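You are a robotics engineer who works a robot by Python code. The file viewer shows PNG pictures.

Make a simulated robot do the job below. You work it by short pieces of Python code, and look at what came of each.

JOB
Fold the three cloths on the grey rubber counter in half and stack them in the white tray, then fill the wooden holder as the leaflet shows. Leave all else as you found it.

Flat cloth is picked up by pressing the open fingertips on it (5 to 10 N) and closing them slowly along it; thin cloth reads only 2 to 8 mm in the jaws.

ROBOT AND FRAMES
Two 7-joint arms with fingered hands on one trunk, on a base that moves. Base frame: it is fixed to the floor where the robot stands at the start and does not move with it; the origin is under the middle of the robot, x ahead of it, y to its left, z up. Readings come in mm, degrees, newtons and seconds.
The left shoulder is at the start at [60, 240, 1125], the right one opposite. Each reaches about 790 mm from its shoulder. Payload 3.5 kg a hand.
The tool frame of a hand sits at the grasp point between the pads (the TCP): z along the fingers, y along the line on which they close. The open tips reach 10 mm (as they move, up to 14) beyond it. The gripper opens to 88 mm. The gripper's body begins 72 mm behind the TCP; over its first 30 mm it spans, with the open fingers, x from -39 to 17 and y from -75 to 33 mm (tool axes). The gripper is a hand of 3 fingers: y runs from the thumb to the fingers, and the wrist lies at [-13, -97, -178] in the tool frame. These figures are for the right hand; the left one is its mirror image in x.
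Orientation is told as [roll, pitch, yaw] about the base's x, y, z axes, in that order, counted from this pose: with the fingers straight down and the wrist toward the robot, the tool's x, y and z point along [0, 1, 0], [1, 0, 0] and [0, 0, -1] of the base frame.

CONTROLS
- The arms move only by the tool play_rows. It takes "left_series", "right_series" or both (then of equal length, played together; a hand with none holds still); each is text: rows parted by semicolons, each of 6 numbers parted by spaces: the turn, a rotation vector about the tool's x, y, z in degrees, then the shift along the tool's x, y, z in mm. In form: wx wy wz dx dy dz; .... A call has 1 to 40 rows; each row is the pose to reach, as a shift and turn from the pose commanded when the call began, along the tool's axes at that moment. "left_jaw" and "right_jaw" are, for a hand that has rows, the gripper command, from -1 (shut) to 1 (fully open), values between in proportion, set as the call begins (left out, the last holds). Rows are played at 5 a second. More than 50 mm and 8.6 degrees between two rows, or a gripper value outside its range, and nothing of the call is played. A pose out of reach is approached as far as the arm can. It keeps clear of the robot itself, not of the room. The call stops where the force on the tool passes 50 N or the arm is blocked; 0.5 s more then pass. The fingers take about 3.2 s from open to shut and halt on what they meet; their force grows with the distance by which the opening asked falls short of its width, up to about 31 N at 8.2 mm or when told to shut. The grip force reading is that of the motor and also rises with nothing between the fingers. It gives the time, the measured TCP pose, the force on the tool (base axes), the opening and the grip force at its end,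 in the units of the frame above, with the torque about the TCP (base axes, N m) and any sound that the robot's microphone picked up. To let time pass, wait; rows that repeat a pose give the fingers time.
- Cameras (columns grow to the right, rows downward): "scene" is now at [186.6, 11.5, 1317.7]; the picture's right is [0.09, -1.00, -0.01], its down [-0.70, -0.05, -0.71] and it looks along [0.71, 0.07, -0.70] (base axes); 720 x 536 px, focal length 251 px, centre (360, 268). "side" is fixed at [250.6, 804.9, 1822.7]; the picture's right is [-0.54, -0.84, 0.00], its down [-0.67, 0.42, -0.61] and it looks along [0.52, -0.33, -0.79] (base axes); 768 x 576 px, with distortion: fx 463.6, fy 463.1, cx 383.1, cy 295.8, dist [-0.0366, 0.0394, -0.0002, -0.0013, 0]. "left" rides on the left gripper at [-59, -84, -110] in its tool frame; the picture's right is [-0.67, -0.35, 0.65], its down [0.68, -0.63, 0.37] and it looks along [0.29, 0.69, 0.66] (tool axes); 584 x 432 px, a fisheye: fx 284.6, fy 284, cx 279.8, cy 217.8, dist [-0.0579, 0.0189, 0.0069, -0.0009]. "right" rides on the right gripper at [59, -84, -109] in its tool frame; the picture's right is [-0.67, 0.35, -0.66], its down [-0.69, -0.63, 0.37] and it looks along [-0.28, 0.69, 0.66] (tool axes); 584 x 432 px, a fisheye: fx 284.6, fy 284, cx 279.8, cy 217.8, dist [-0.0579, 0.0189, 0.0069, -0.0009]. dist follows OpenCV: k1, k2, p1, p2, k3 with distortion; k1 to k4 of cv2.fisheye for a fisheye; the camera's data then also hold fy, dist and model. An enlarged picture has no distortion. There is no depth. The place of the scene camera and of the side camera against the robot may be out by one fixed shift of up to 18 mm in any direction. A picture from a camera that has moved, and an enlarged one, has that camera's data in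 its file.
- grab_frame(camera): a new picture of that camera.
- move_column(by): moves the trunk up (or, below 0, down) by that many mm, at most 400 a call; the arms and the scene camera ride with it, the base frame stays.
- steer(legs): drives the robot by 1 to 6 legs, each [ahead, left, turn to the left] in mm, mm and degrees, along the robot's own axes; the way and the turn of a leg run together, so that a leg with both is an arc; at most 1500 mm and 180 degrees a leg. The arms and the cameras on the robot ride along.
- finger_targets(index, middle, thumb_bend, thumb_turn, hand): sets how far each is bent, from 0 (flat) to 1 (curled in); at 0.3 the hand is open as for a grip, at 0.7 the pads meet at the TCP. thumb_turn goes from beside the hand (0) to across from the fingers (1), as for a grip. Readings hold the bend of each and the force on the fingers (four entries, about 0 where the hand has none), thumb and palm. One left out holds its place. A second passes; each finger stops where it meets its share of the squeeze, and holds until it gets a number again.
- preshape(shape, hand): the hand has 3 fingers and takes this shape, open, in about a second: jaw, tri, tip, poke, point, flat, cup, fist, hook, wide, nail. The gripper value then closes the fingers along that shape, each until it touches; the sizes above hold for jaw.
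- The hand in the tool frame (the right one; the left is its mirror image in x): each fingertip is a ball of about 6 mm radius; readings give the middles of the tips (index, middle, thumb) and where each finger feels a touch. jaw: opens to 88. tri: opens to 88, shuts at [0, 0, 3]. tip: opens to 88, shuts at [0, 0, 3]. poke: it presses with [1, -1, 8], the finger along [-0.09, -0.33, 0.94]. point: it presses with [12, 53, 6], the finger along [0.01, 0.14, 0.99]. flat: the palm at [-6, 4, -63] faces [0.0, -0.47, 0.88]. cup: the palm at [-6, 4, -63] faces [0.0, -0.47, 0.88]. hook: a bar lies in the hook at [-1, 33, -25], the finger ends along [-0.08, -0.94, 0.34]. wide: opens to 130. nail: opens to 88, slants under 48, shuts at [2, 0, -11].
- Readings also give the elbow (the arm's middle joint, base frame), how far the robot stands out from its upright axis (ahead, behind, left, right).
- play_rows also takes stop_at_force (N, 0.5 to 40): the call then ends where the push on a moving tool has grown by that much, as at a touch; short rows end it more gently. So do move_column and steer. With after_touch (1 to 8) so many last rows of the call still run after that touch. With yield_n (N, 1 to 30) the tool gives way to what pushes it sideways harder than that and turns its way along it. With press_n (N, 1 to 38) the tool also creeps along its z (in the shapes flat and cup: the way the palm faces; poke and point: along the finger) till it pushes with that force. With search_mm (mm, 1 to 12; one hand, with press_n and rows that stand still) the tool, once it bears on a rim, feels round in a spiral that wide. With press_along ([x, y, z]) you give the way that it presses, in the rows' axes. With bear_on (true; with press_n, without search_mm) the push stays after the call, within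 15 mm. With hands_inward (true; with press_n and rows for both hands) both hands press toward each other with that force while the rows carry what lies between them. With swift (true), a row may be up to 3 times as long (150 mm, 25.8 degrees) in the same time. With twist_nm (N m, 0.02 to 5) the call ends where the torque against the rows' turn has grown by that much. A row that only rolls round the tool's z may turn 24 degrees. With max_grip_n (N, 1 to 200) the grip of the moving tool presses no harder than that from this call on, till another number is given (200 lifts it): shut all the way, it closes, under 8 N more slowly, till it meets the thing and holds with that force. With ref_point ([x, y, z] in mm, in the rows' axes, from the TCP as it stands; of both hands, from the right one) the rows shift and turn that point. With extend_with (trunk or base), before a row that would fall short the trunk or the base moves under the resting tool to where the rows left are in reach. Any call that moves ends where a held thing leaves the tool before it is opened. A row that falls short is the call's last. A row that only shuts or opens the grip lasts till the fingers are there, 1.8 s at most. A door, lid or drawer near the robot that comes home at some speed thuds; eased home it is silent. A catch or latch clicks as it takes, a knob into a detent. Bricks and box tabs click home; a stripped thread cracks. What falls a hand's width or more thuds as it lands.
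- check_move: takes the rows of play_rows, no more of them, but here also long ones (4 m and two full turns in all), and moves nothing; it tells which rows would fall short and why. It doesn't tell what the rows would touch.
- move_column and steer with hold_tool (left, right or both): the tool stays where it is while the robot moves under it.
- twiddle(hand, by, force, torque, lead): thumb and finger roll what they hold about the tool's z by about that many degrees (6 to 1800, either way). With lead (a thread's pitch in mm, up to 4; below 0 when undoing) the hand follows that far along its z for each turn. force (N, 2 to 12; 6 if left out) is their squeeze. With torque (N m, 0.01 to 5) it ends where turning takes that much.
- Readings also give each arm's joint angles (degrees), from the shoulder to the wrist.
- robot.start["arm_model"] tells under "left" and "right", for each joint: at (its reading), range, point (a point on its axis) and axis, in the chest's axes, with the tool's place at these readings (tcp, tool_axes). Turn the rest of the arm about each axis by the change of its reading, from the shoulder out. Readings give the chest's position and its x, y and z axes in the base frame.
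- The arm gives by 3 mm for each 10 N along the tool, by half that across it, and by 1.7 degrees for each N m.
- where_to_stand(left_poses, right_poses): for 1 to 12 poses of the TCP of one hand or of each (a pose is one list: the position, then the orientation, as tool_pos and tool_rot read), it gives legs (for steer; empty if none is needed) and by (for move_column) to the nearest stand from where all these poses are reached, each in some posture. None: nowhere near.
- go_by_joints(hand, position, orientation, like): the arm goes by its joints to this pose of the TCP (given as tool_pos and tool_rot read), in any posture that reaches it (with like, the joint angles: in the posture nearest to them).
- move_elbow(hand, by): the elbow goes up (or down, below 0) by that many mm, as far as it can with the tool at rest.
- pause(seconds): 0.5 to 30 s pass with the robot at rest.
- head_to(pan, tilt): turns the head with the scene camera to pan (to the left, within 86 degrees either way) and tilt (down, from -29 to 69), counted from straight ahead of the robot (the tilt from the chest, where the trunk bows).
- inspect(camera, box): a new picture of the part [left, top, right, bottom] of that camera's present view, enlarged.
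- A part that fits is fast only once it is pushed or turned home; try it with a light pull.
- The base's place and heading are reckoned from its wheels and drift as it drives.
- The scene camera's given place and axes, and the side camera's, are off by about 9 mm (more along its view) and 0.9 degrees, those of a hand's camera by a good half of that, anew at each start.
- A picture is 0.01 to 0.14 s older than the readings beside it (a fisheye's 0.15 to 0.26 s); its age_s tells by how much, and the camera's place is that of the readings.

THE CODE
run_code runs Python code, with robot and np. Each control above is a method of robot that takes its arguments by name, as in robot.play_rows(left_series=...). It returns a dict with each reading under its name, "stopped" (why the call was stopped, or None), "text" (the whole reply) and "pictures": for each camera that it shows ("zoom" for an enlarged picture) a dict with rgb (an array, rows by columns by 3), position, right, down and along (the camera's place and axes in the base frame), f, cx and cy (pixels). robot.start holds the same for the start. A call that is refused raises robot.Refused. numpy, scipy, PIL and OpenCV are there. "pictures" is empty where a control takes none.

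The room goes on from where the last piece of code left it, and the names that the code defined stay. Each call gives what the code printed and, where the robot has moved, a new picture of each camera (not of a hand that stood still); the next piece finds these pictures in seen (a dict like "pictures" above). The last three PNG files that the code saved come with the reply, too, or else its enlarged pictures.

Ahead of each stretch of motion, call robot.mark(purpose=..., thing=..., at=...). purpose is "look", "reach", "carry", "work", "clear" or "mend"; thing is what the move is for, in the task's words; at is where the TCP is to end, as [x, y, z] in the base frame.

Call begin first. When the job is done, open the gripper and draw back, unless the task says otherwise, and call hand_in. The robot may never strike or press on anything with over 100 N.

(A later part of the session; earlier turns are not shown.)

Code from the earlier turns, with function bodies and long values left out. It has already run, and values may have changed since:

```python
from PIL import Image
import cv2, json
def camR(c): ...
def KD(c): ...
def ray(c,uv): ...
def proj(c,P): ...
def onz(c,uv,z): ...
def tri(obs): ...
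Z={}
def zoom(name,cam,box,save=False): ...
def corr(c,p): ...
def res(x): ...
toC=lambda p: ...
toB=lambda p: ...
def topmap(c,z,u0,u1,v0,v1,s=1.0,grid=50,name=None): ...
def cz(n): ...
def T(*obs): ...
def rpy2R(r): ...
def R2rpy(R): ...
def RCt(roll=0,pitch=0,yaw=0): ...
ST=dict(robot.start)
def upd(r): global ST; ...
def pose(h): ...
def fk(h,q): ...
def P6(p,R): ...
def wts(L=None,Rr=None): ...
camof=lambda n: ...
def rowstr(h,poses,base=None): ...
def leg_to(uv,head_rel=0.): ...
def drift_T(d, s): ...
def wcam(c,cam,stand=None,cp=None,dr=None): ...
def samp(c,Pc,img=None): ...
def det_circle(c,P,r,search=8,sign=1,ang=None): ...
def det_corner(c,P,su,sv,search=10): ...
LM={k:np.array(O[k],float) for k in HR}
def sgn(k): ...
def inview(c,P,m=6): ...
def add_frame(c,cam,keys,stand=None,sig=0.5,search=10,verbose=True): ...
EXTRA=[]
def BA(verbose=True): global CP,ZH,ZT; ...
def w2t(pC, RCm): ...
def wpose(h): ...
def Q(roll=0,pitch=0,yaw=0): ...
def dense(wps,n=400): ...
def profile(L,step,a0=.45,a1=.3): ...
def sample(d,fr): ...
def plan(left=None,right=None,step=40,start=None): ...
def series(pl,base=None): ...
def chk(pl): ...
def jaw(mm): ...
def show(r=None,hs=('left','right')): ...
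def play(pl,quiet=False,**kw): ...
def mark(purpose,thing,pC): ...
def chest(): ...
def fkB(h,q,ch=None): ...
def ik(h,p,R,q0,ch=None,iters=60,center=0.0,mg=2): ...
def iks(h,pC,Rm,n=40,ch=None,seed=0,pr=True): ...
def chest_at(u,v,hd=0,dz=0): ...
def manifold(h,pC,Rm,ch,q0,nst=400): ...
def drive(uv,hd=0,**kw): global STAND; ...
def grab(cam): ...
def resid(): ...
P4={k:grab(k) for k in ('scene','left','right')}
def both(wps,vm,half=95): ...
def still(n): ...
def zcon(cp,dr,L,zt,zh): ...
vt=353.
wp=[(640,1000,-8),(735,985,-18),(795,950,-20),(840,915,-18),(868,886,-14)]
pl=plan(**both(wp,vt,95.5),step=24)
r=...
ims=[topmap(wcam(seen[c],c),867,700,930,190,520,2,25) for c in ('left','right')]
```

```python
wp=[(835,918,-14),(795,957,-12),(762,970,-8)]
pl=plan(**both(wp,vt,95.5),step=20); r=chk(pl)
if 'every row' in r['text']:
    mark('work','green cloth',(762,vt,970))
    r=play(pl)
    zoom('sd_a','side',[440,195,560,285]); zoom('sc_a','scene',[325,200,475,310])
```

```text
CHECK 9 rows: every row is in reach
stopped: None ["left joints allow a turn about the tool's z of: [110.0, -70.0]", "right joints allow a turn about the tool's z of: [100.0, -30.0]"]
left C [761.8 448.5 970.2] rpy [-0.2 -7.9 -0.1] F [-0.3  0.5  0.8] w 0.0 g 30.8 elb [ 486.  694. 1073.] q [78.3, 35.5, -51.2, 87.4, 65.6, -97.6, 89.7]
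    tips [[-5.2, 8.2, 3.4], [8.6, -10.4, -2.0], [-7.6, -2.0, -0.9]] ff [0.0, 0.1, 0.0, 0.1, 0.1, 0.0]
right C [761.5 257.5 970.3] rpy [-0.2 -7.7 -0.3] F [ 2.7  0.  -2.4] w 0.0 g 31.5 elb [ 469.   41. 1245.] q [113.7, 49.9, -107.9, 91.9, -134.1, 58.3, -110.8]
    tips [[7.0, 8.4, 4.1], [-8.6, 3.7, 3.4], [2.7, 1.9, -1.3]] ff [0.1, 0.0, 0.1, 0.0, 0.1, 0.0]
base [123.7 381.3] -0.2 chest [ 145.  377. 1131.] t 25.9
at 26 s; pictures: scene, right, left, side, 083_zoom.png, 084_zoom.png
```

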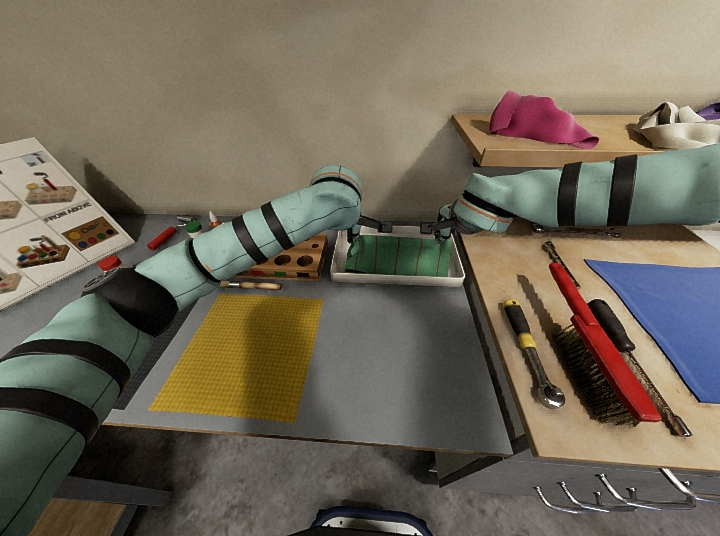

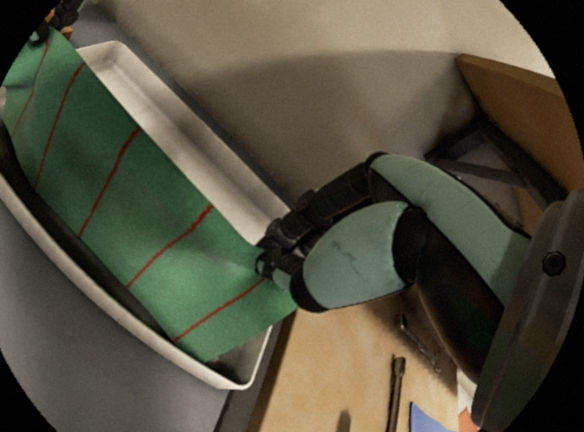

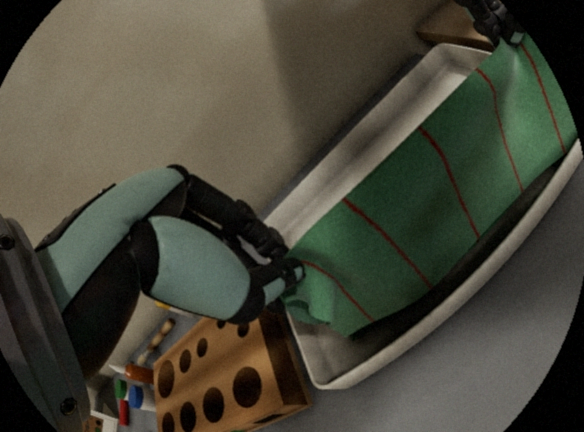

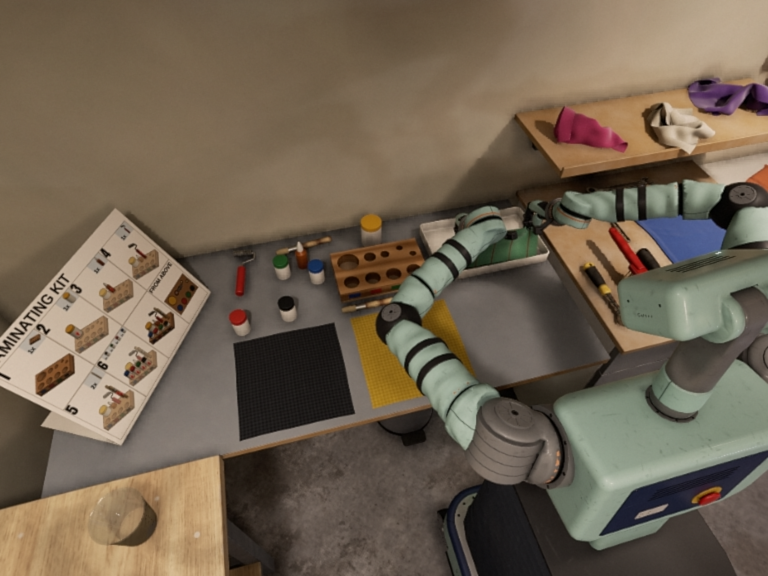

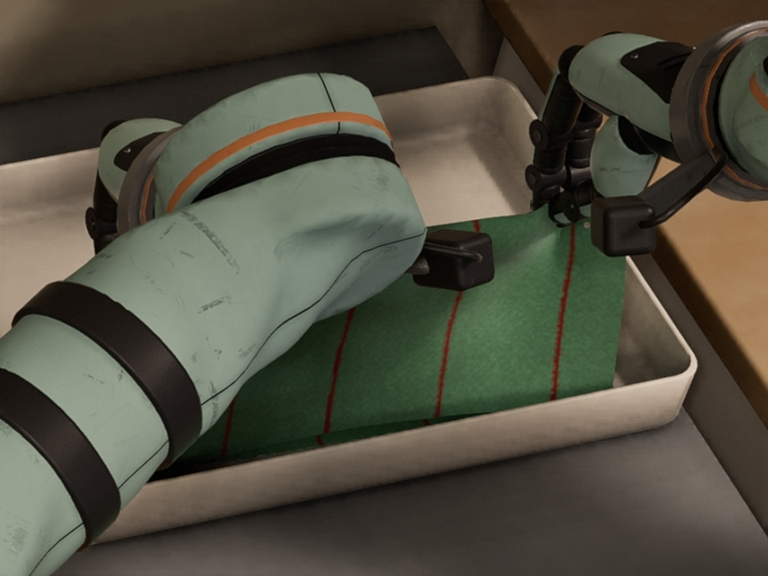

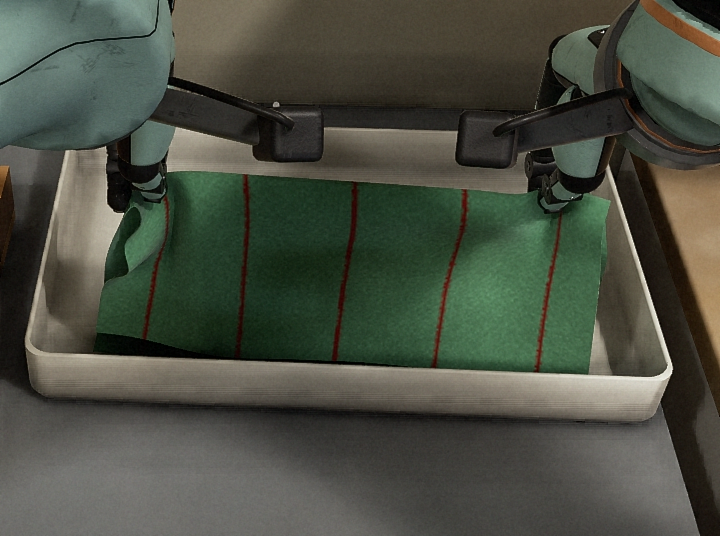

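```python
def crop(c,box,f=3,g=.55):
    l,t,r_,b=box; im=cv2.resize(c['rgb'][t:b,l:r_],None,fx=f,fy=f,interpolation=cv2.INTER_CUBIC)
    return np.clip((im/255.)**g*255,0,255).astype(np.uint8)
L=grab('left');Rr=grab('right')
Image.fromarray(np.hstack([crop(L,(310,150,584,400),2.6),crop(Rr,(0,150,260,400),2.6)])).save('h.png')
Lw=wcam(L,'left');Rw=wcam(Rr,'right')
for nm,ob in [('top mid',[(Lw,(479,239)),(Rw,(79,237))]),('2',[(Lw,(432,286)),(Rw,(35,191))]),('4',[(Lw,(523,191)),(Rw,(127,288))])]:
    P,e=tri(ob); print(nm,toC(P).round(0),e)
```

```text
top mid [745. 353. 868.] [0.2, 0.2]
2 [742. 402. 873.] [0.8, 0.8]
4 [741. 302. 872.] [0.0, 0.0]
at 26 s; pictures: h.png
```

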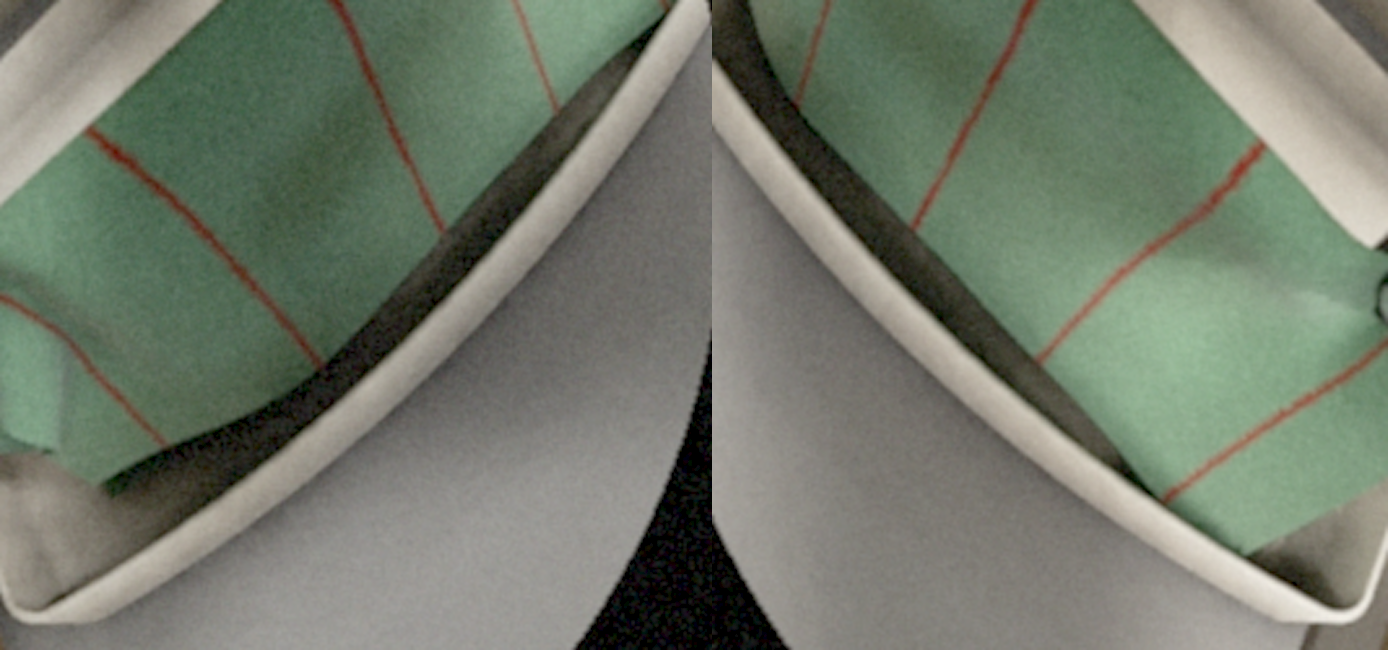

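```python
wp=[(790,945,-12),(816,914,-14),(838,884,-14)]
pl=plan(**both(wp,vt,95.5),step=18)
mark('work','green cloth',(838,vt,884))
r=play(pl)
zoom('sd_a','side',[440,195,560,285]); zoom('sc_a','scene',[325,200,475,310])
```

```text
stopped: None ["left joints allow a turn about the tool's z of: [70.0, -50.0]", "right joints allow a turn about the tool's z of: [60.0, -20.0]"]
left C [838.1 447.8 884.1] rpy [  0.2 -13.9  -0.1] F [ 0.1 -0.2  0.4] w 0.0 g 30.7 elb [ 487.  651. 1043.] q [76.2, 26.0, -56.7, 62.5, 44.6, -68.9, 77.7]
    tips [[-5.2, 8.2, 3.4], [8.3, -11.7, -3.3], [-7.6, -2.0, -0.9]] ff [0.1, 0.1, 0.0, 0.1, 0.0, 0.1]
right C [838.2 258.8 884.8] rpy [  0.3 -14.   -0.1] F [1.  0.3 1. ] w 0.0 g 31.2 elb [ 498.   80. 1160.] q [99.7, 37.4, -106.5, 68.1, -143.7, 45.3, -104.7]
    tips [[5.8, 8.4, 4.7], [-8.2, 2.7, 3.7], [2.7, 1.9, -1.3]] ff [0.0, 0.0, 0.1, 0.0, 0.0, 0.0]
base [123.7 381.3] -0.2 chest [ 145.  377. 1131.] t 28.1
at 28 s; pictures: scene, right, left, side, 089_zoom.png, 090_zoom.png
```

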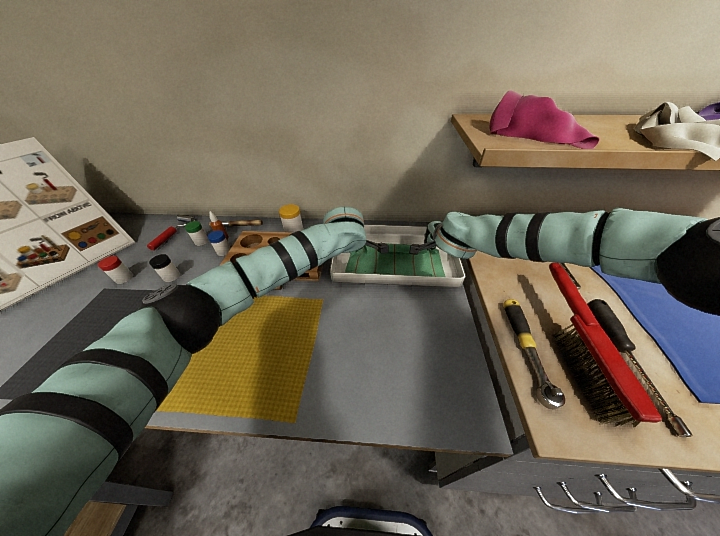

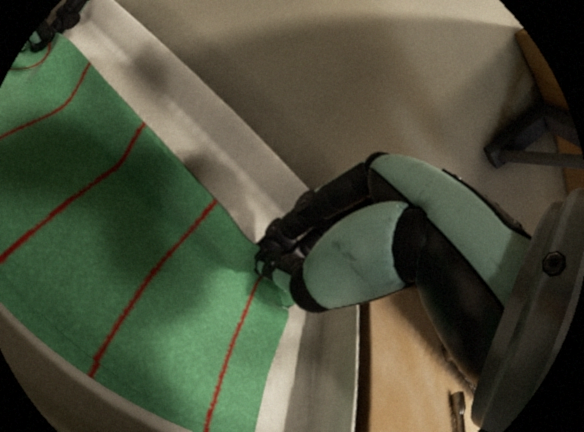

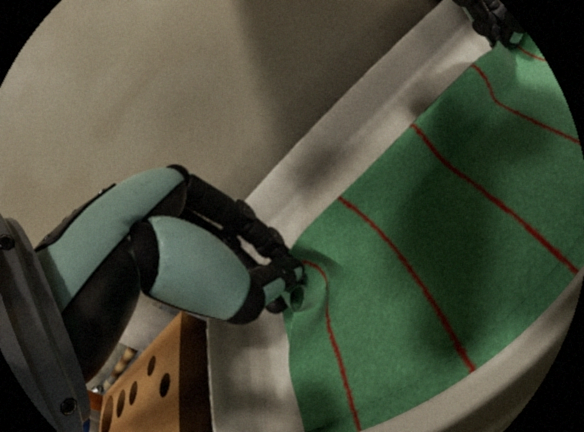

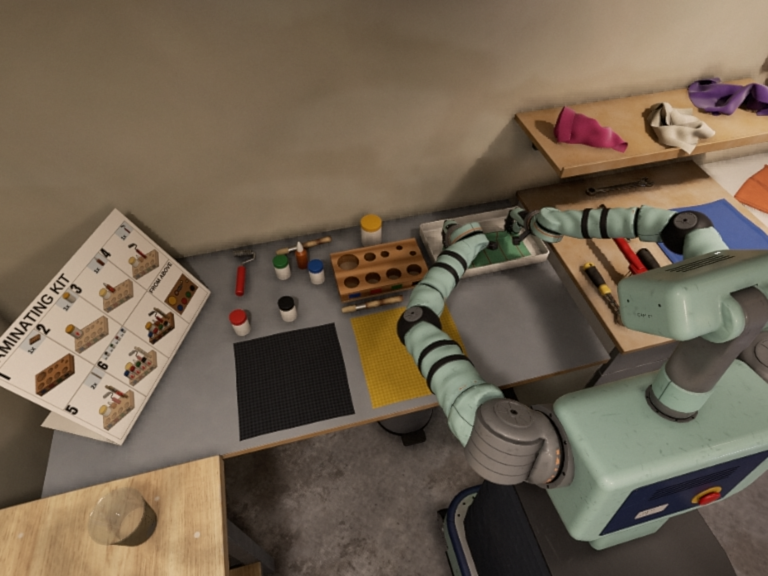

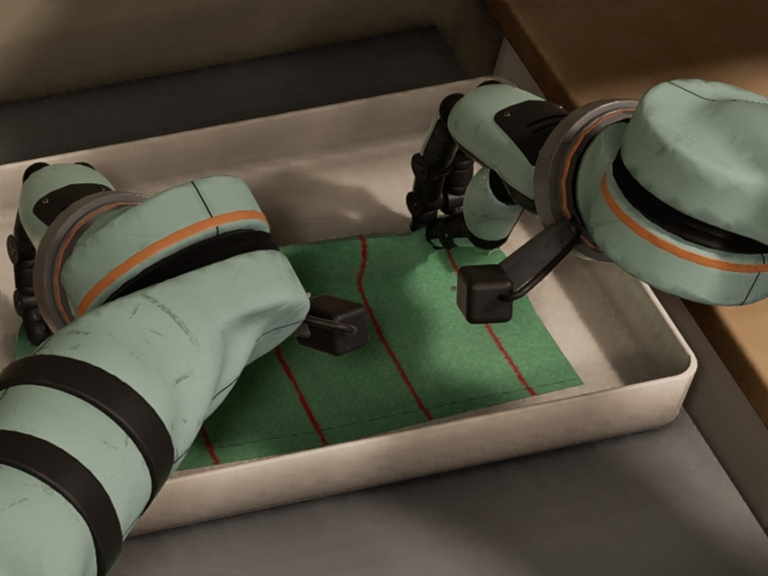

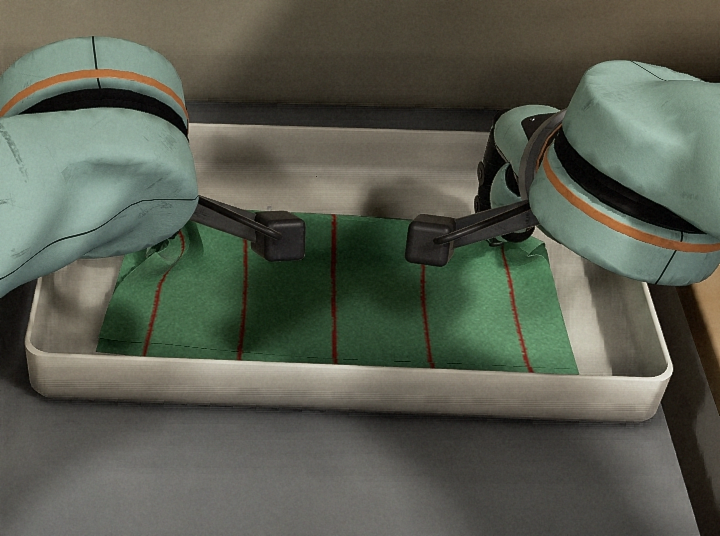

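```python
pl=plan(**both([(842,905,-14),(825,945,-12),(770,965,-6)],vt,95.5),step=25)
pl={h:[wpose(h)]*6+ps for h,ps in pl.items()}
mark('clear','green cloth',(770,vt,965))
r=play(pl,left_jaw=jaw(50),right_jaw=jaw(50))
zoom('sd_a','side',[440,195,560,285]); zoom('sc_a','scene',[325,200,475,310])
```

```text
stopped: None ["left joints allow a turn about the tool's z of: [100.0, -80.0]", "right joints allow a turn about the tool's z of: [90.0, -30.0]"]
left C [769.5 449.3 965.3] rpy [-0.2 -6.1  0. ] F [0.7 0.1 0.4] w 51.3 g 0.1 elb [ 489.  689. 1074.] q [78.9, 34.4, -50.9, 83.7, 66.7, -96.5, 87.2]
    tips [[-5.0, 32.0, 2.2], [8.2, 31.9, 2.3], [0.0, -32.1, 3.0]] ff [0.0, 0.1, 0.0, 0.1, 0.0, 0.1]
right C [769.4 256.7 964.6] rpy [-0.3 -6.2  0.2] F [ 3.  -0.4 -1.5] w 51.0 g 0.0 elb [ 473.   45. 1239.] q [113.0, 48.7, -107.8, 88.4, -130.3, 56.6, -114.4]
    tips [[5.4, 31.1, 4.3], [-9.2, 31.6, 3.1], [-0.4, -31.6, 3.1]] ff [0.1, 0.0, 0.0, 0.0, 0.1, 0.0]
base [123.7 381.3] -0.2 chest [ 145.  377. 1130.] t 32.2
at 32 s; pictures: scene, right, left, side, 093_zoom.png, 094_zoom.png
```

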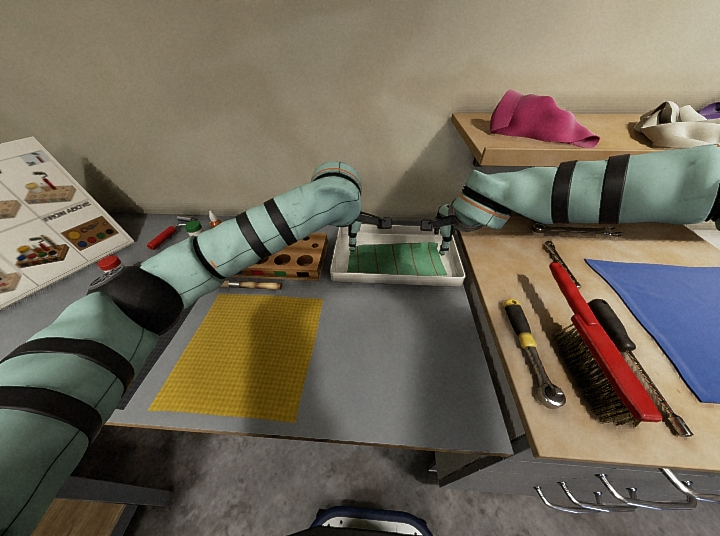

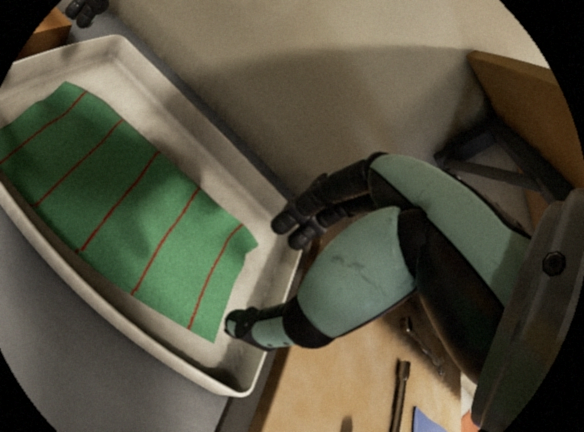

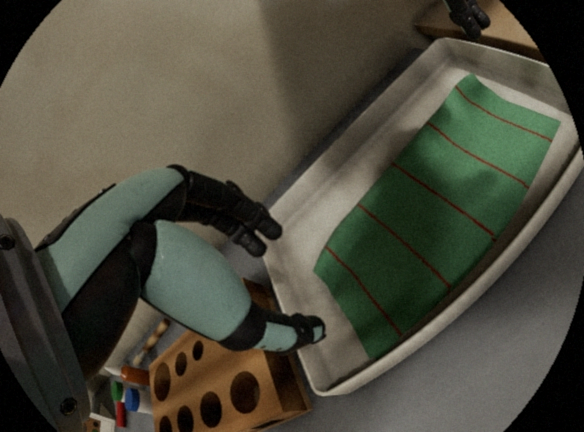

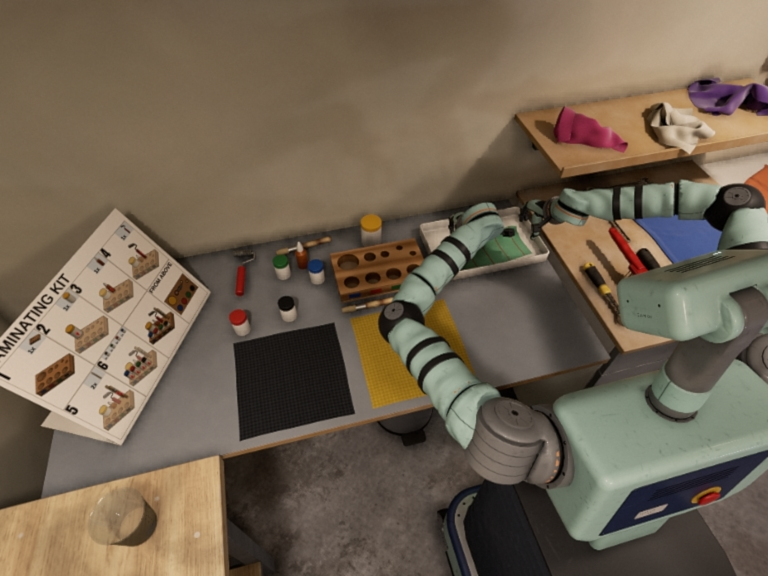

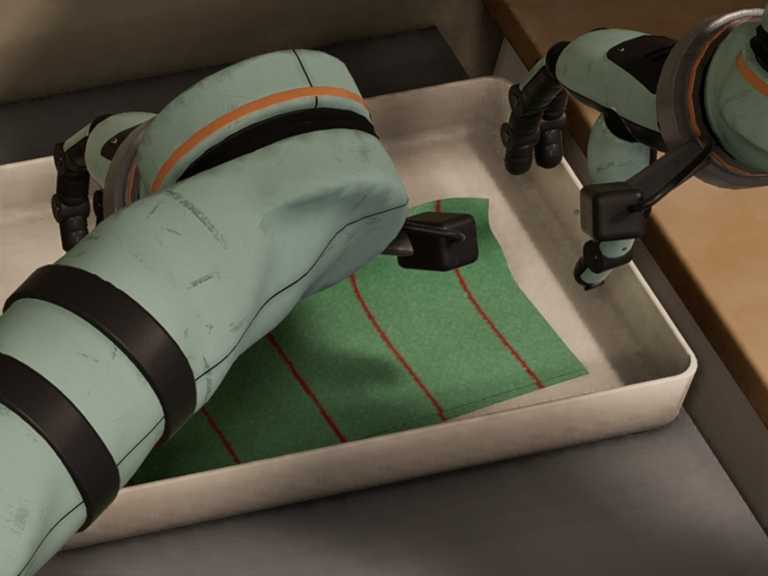

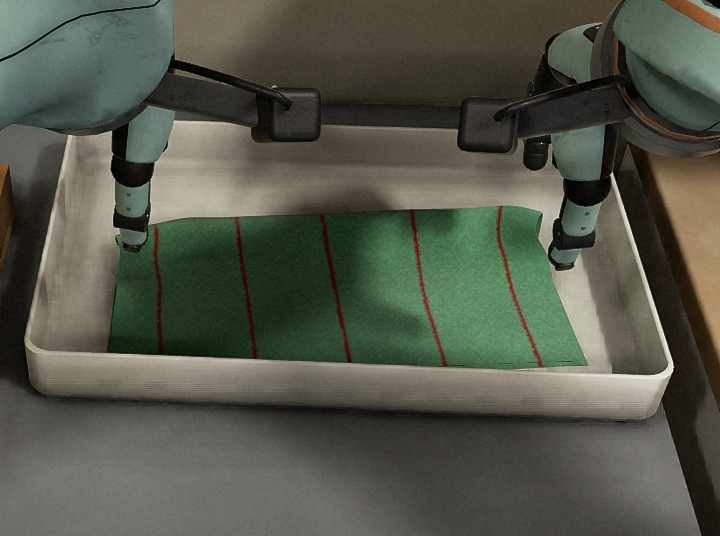

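```python
L=grab('left');Rr=grab('right'); Lw=wcam(L,'left');Rw=wcam(Rr,'right')
ims=[topmap(c,867,700,930,190,520,2,25) for c in (Lw,Rw)]
im=np.hstack(ims); Image.fromarray(np.clip((im/255.)**.6*255,0,255).astype(np.uint8)).save('m.png')
for nm,ob in [('s1',[(Lw,(327,246)),(Rw,(86,91))]),('s2',[(Lw,(358,205)),(Rw,(122,120))]),('s3',[(Lw,(393,164)),(Rw,(157,151))]),('s4',[(Lw,(428,123)),(Rw,(199,188))]),('s5',[(Lw,(456,86)),(Rw,(243,224))]),('e3',[(Lw,(495,240)),(Rw,(79,254))]),('e4',[(Lw,(530,189)),(Rw,(133,293))]),('e2',[(Lw,(451,288)),(Rw,(33,208))])]:
    P,e=tri(ob); print(nm,toC(P).round(0),e)
```

```text
s1 [834. 452. 882.] [0.2, 0.2]
s2 [852. 408. 873.] [0.2, 0.2]
s3 [850. 359. 881.] [0.2, 0.2]
s4 [848. 308. 888.] [0.2, 0.2]
s5 [849. 259. 893.] [0.4, 0.4]
e3 [742. 344. 858.] [0.3, 0.3]
e4 [746. 295. 864.] [1.6, 1.6]
e2 [737. 393. 864.] [0.6, 0.6]
at 32 s; pictures: m.png
```

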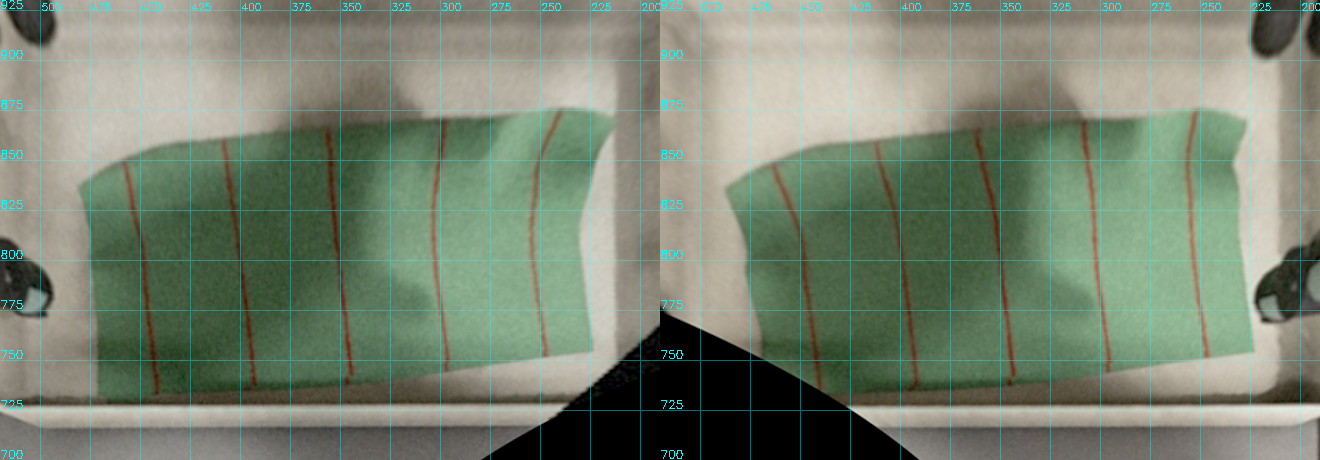

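```python
zoom('a','scene',[415,232,465,269]); zoom('b','scene',[335,232,385,269]); zoom('c','side',[495,215,545,253])
Image.fromarray(np.hstack([Z['b']['rgb'],Z['a']['rgb']])).save('a.png')
Image.fromarray(np.hstack([crop(L,(290,50,570,370),2.4),crop(Rr,(0,50,280,370),2.4)])).save('h.png')
Image.fromarray(Z['c']['rgb']).save('c.png')
```

```text
at 32 s; pictures: a.png, h.png, c.png
```

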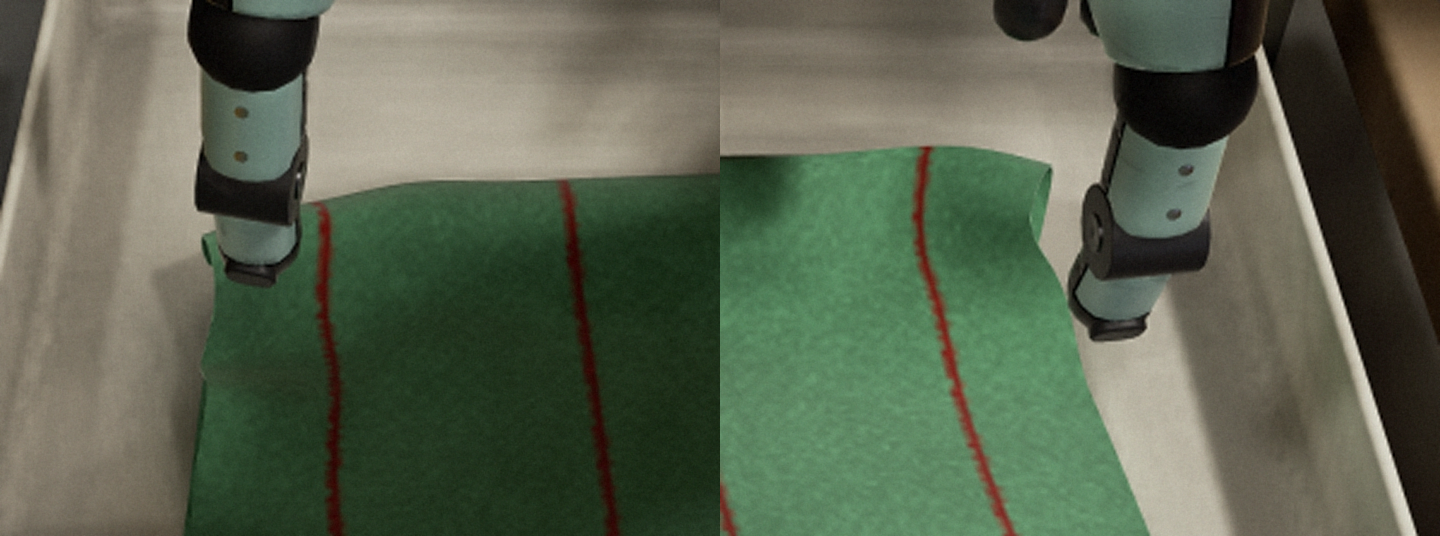

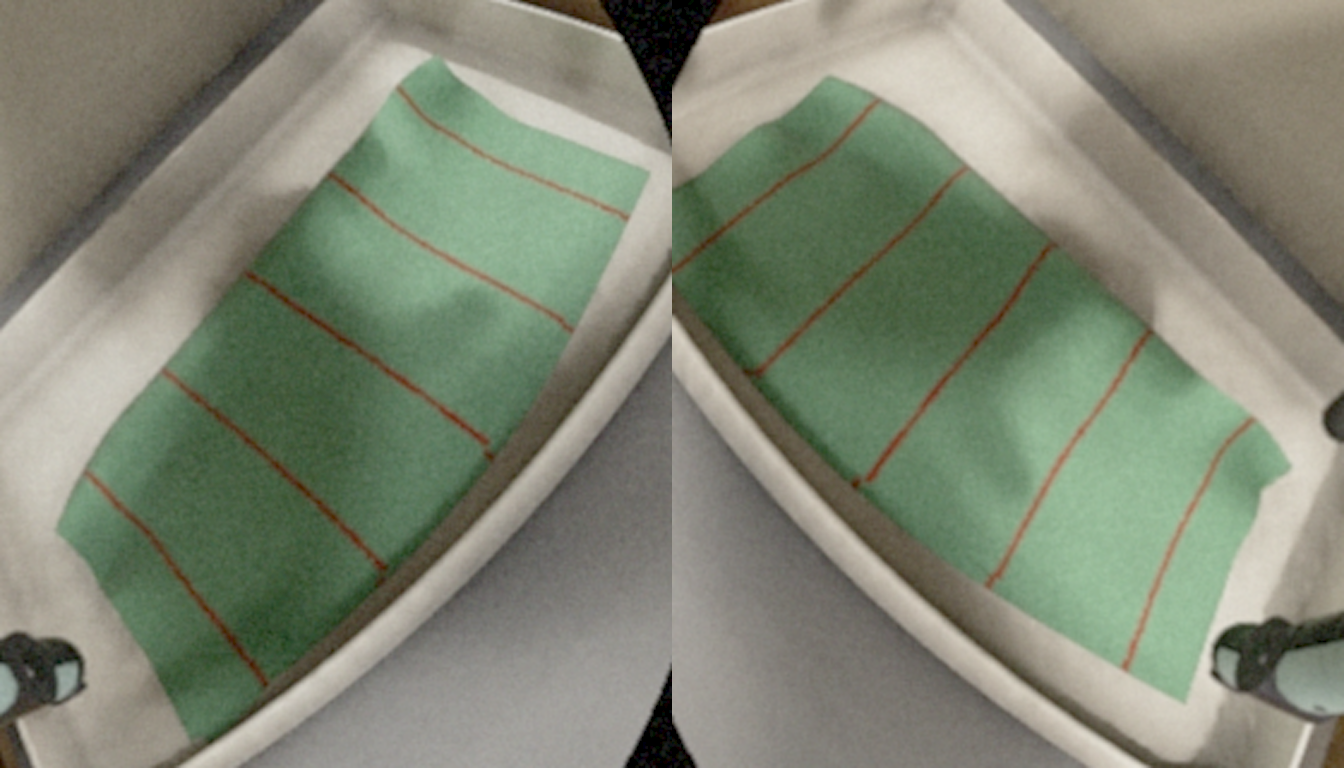

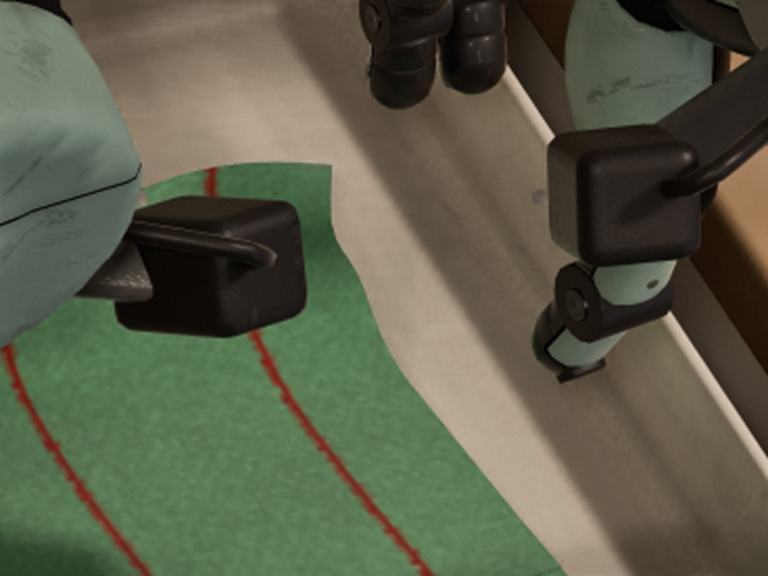

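```python
ks=('y_fl','y_nl','y_fr','y_nr'); uy=np.mean([LM[k][0] for k in ks])+1; vy=np.mean([LM[k][1] for k in ks]); print(uy,vy)
up=uy+12
pl=plan(left=[((660,590,955),Q(0,-2,0)),((580,710,925),Q()),((up,vy+95,878),Q())],right=[((660,400,955),Q(0,-2,0)),((580,520,925),Q()),((up,vy-95,878),Q())])
r=chk(pl)
if 'every row' in r['text']:
    mark('reach','yellow cloth',(up,vy,872))
    r=play(pl)
    zoom('sd_a','side',[420,195,560,300])
```

```text
543.8597355450385 643.2086695591855
CHECK 12 rows: every row is in reach
stopped: None ["left joints allow a turn about the tool's z of: [20.0, -60.0]", "right joints allow a turn about the tool's z of: [0.0, -70.0]"]
left C [556.7 739.5 877.8] rpy [ 0.   0.1 -0.1] F [0.2 0.2 0.2] w 51.3 g 0.1 elb [ 244.  914. 1148.] q [22.3, 95.9, -29.8, 127.5, 65.8, -56.7, 74.8]
    tips [[-5.0, 32.0, 2.2], [8.2, 31.9, 2.3], [0.0, -32.1, 3.0]] ff [0.1, 0.1, 0.0, 0.0, 0.0, 0.1]
right C [557.4 548.9 879. ] rpy [ 0.3 -0.2 -0.2] F [ 2.1 -2.6 -1.6] w 51.0 g 0.0 elb [ 466.  283. 1201.] q [118.3, 2.3, -102.6, 83.8, -134.5, 82.2, -87.4]
    tips [[5.4, 31.1, 4.3], [-9.2, 31.6, 3.1], [-0.4, -31.6, 3.1]] ff [0.0, 0.0, 0.0, 0.0, 0.0, 0.0]
base [123.7 381.3] -0.2 chest [ 144.  380. 1131.] t 35.7
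at 36 s; pictures: scene, right, left, side, 103_zoom.png
```

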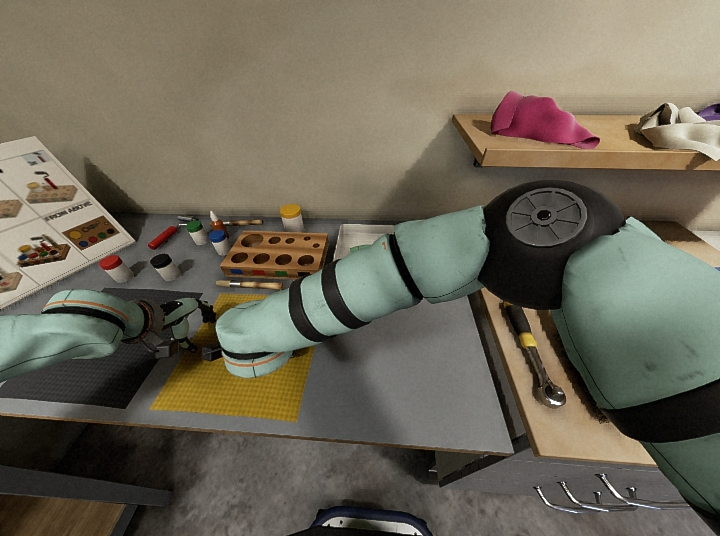

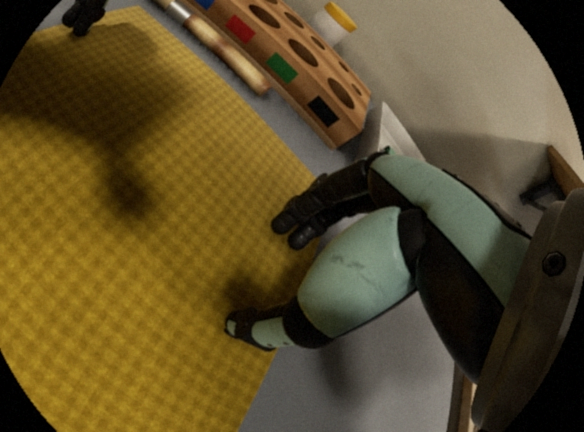

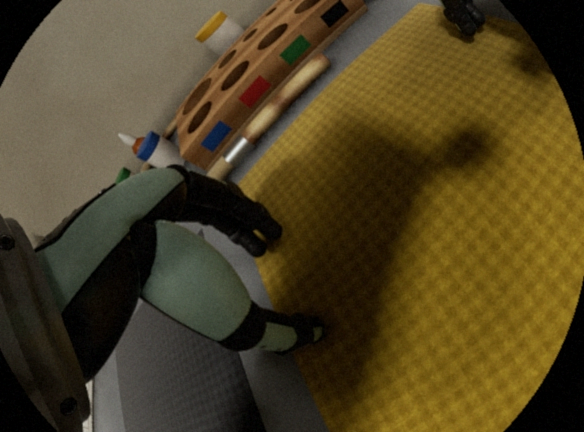

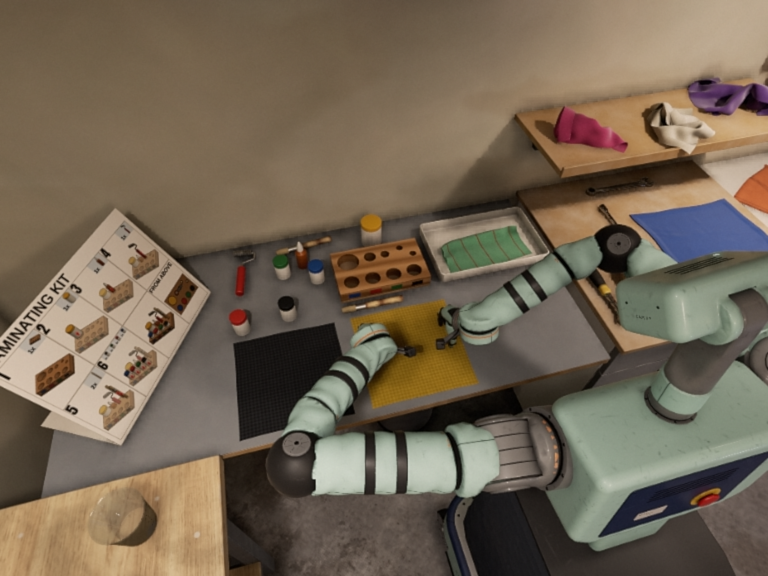

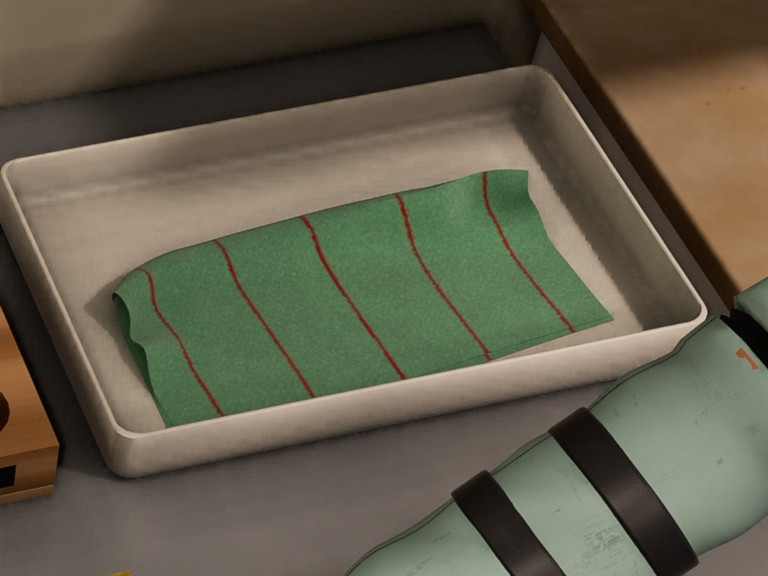

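```python
def press_both(n=6,f=7):
    r=upd(robot.play_rows(left_series=still(n),right_series=still(n),press_n=f)); show(r); return r
r=press_both(6)
if min(ST['left_wrist_force'][2],ST['right_wrist_force'][2])<4: r=press_both(3)
if min(ST['left_wrist_force'][2],ST['right_wrist_force'][2])>4:
    mark('work','yellow cloth',(up,vy,870))
    r=upd(robot.play_rows(left_series=still(5),right_series=still(5),press_n=7,left_jaw=-1,right_jaw=-1,max_grip_n=14)); show(r)
    L=grab('left');Rr=grab('right'); Lw=wcam(L,'left');Rw=wcam(Rr,'right')
    im=np.hstack([topmap(c,862,400,700,480,810,2,25) for c in (Lw,Rw)]); Image.fromarray(np.clip((im/255.)**.7*255,0,255).astype(np.uint8)).save('m.png')
```

```text
stopped: None ["left joints allow a turn about the tool's z of: [20.0, -60.0]", "right joints allow a turn about the tool's z of: [0.0, -70.0]"]
left C [556.9 738.8 869.9] rpy [ 0.1 -0.1 -0.1] F [ 0.7 -0.2  7.6] w 49.1 g 0.1 elb [ 245.  914. 1139.] q [21.9, 94.2, -30.4, 126.7, 64.0, -56.8, 74.8]
    tips [[-5.0, 32.0, 2.2], [8.2, 31.9, 2.3], [-0.1, -32.2, 2.0]] ff [0.0, 0.1, 0.0, 0.0, 0.0, 0.0]
right C [558.3 548.6 870.2] rpy [ 0.4 -0.2 -0.2] F [ 4.6 -0.7  9.2] w 49.7 g 0.0 elb [ 467.  285. 1193.] q [117.1, 1.5, -103.4, 82.6, -135.0, 81.4, -87.1]
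    tips [[4.7, 31.8, 3.4], [-9.2, 31.6, 3.1], [-0.4, -31.6, 3.1]] ff [0.1, 0.0, 0.0, 0.0, 0.0, 0.0]
base [123.7 381.3] -0.2 chest [ 142.  379. 1131.] t 37.4
stopped: stopped in row 1 (right hand): the held thing left the tool; the commanded pose is now the measured one ["left joints allow a turn about the tool's z of: [20.0, -60.0]", "right joints allow a turn about the tool's z of: [0.0, -70.0]", 'stopped in row 1 (right hand): the held thing left the tool; the commanded pose is now the measured one']
left C [556.9 739.  869.8] rpy [ 0.   0.1 -0.1] F [0.6 0.9 0.3] w 21.9 g 13.9 elb [ 245.  914. 1140.] q [21.9, 94.5, -30.3, 127.0, 64.4, -56.9, 74.9]
    tips [[-4.9, 15.3, 1.7], [8.6, 10.7, 1.2], [-2.2, -0.8, -1.9]] ff [0.1, 0.1, 0.1, 0.1, 0.0, 0.1]
right C [559.9 548.9 870.3] rpy [ 0.2 -0.4 -0.3] F [ 2.  -1.4  0.6] w 21.1 g 0.0 elb [ 466.  285. 1195.] q [117.5, 1.5, -103.6, 82.9, -135.1, 81.6, -86.9]
    tips [[5.0, 11.7, 2.6], [-9.1, 26.8, 3.0], [1.1, -12.2, 1.5]] ff [0.0, 0.1, 0.0, 0.0, 0.0, 0.0]
base [123.7 381.3] -0.2 chest [ 144.  380. 1130.] t 40.0
at 40 s; pictures: scene, right, left, side, m.png
```

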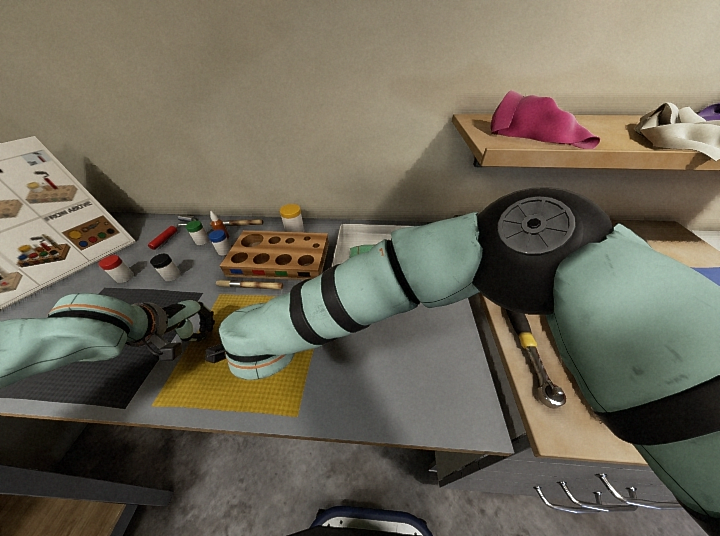

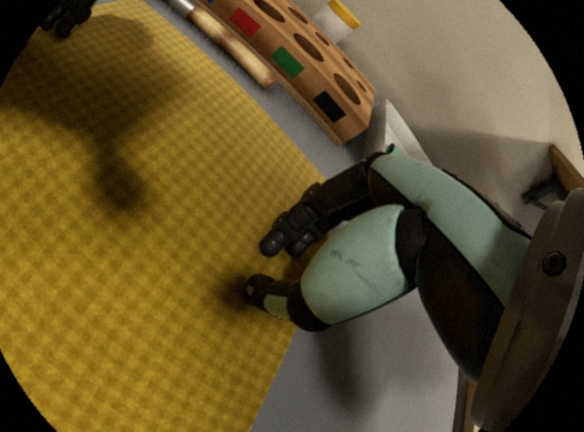

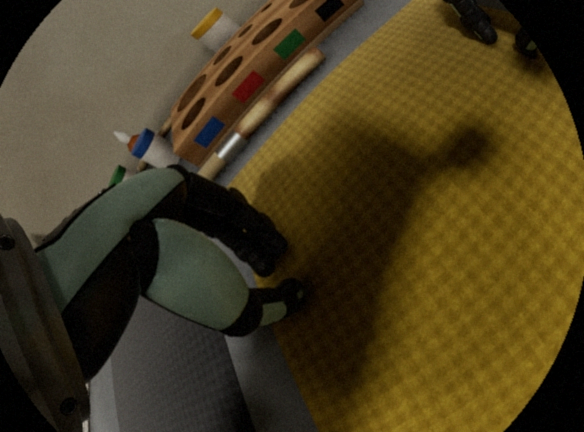

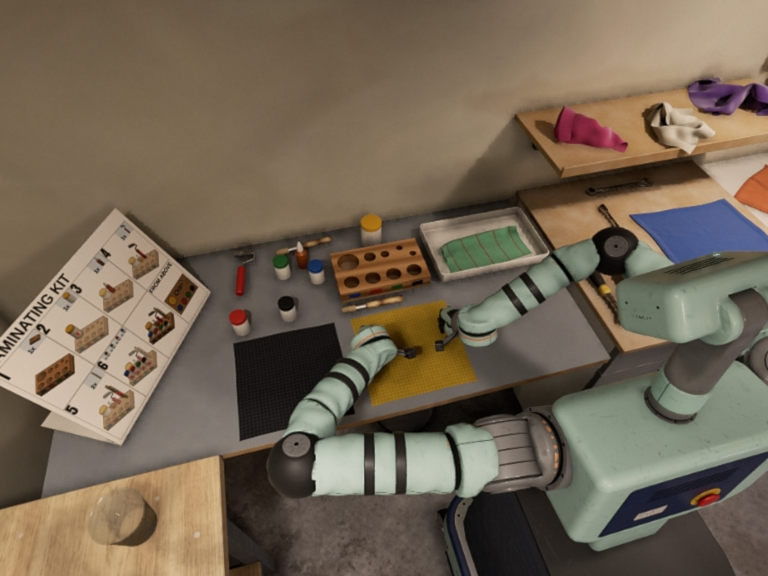

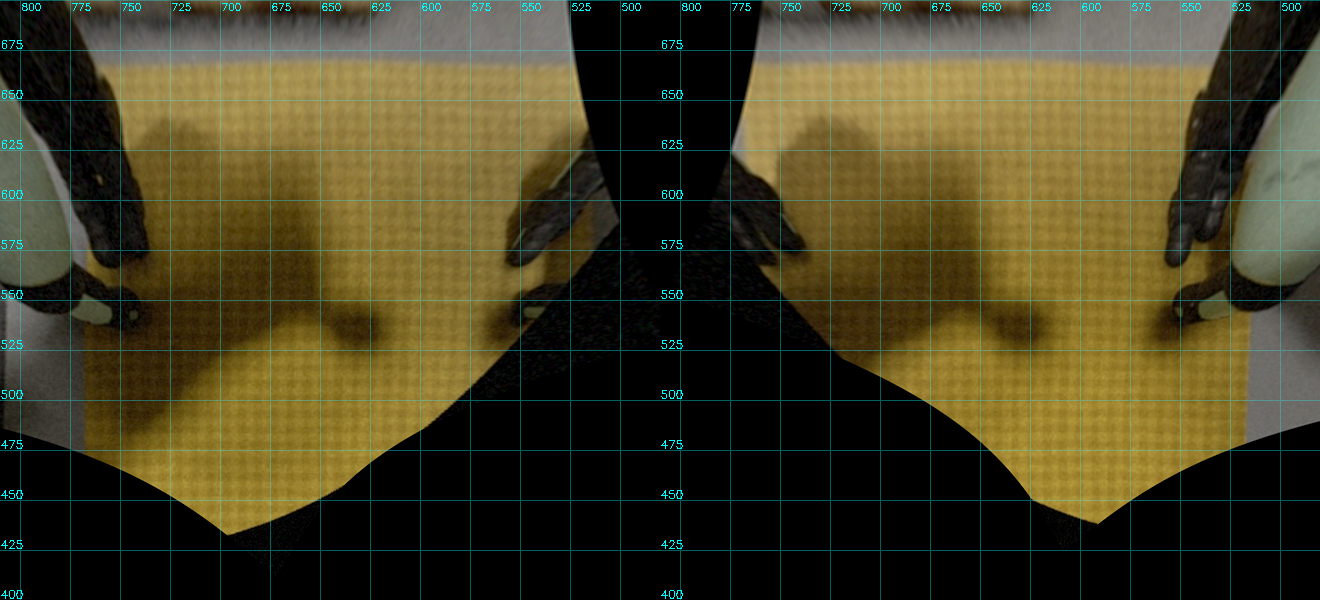

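```python
zoom('a','scene',[135,280,335,430]); zoom('b','side',[335,290,495,410])
im=np.hstack([topmap(wcam(Z['a'],'scene'),862,400,700,480,810,2,25),topmap(wcam(Z['b'],'side'),862,400,700,480,810,2,25)]); Image.fromarray(im).save('m.png')
Image.fromarray(np.hstack([crop(L,(200,160,400,360),3.4),crop(Rr,(170,160,370,360),3.4)])).save('h.png')
```

```text
at 41 s; pictures: m.png, h.png
```

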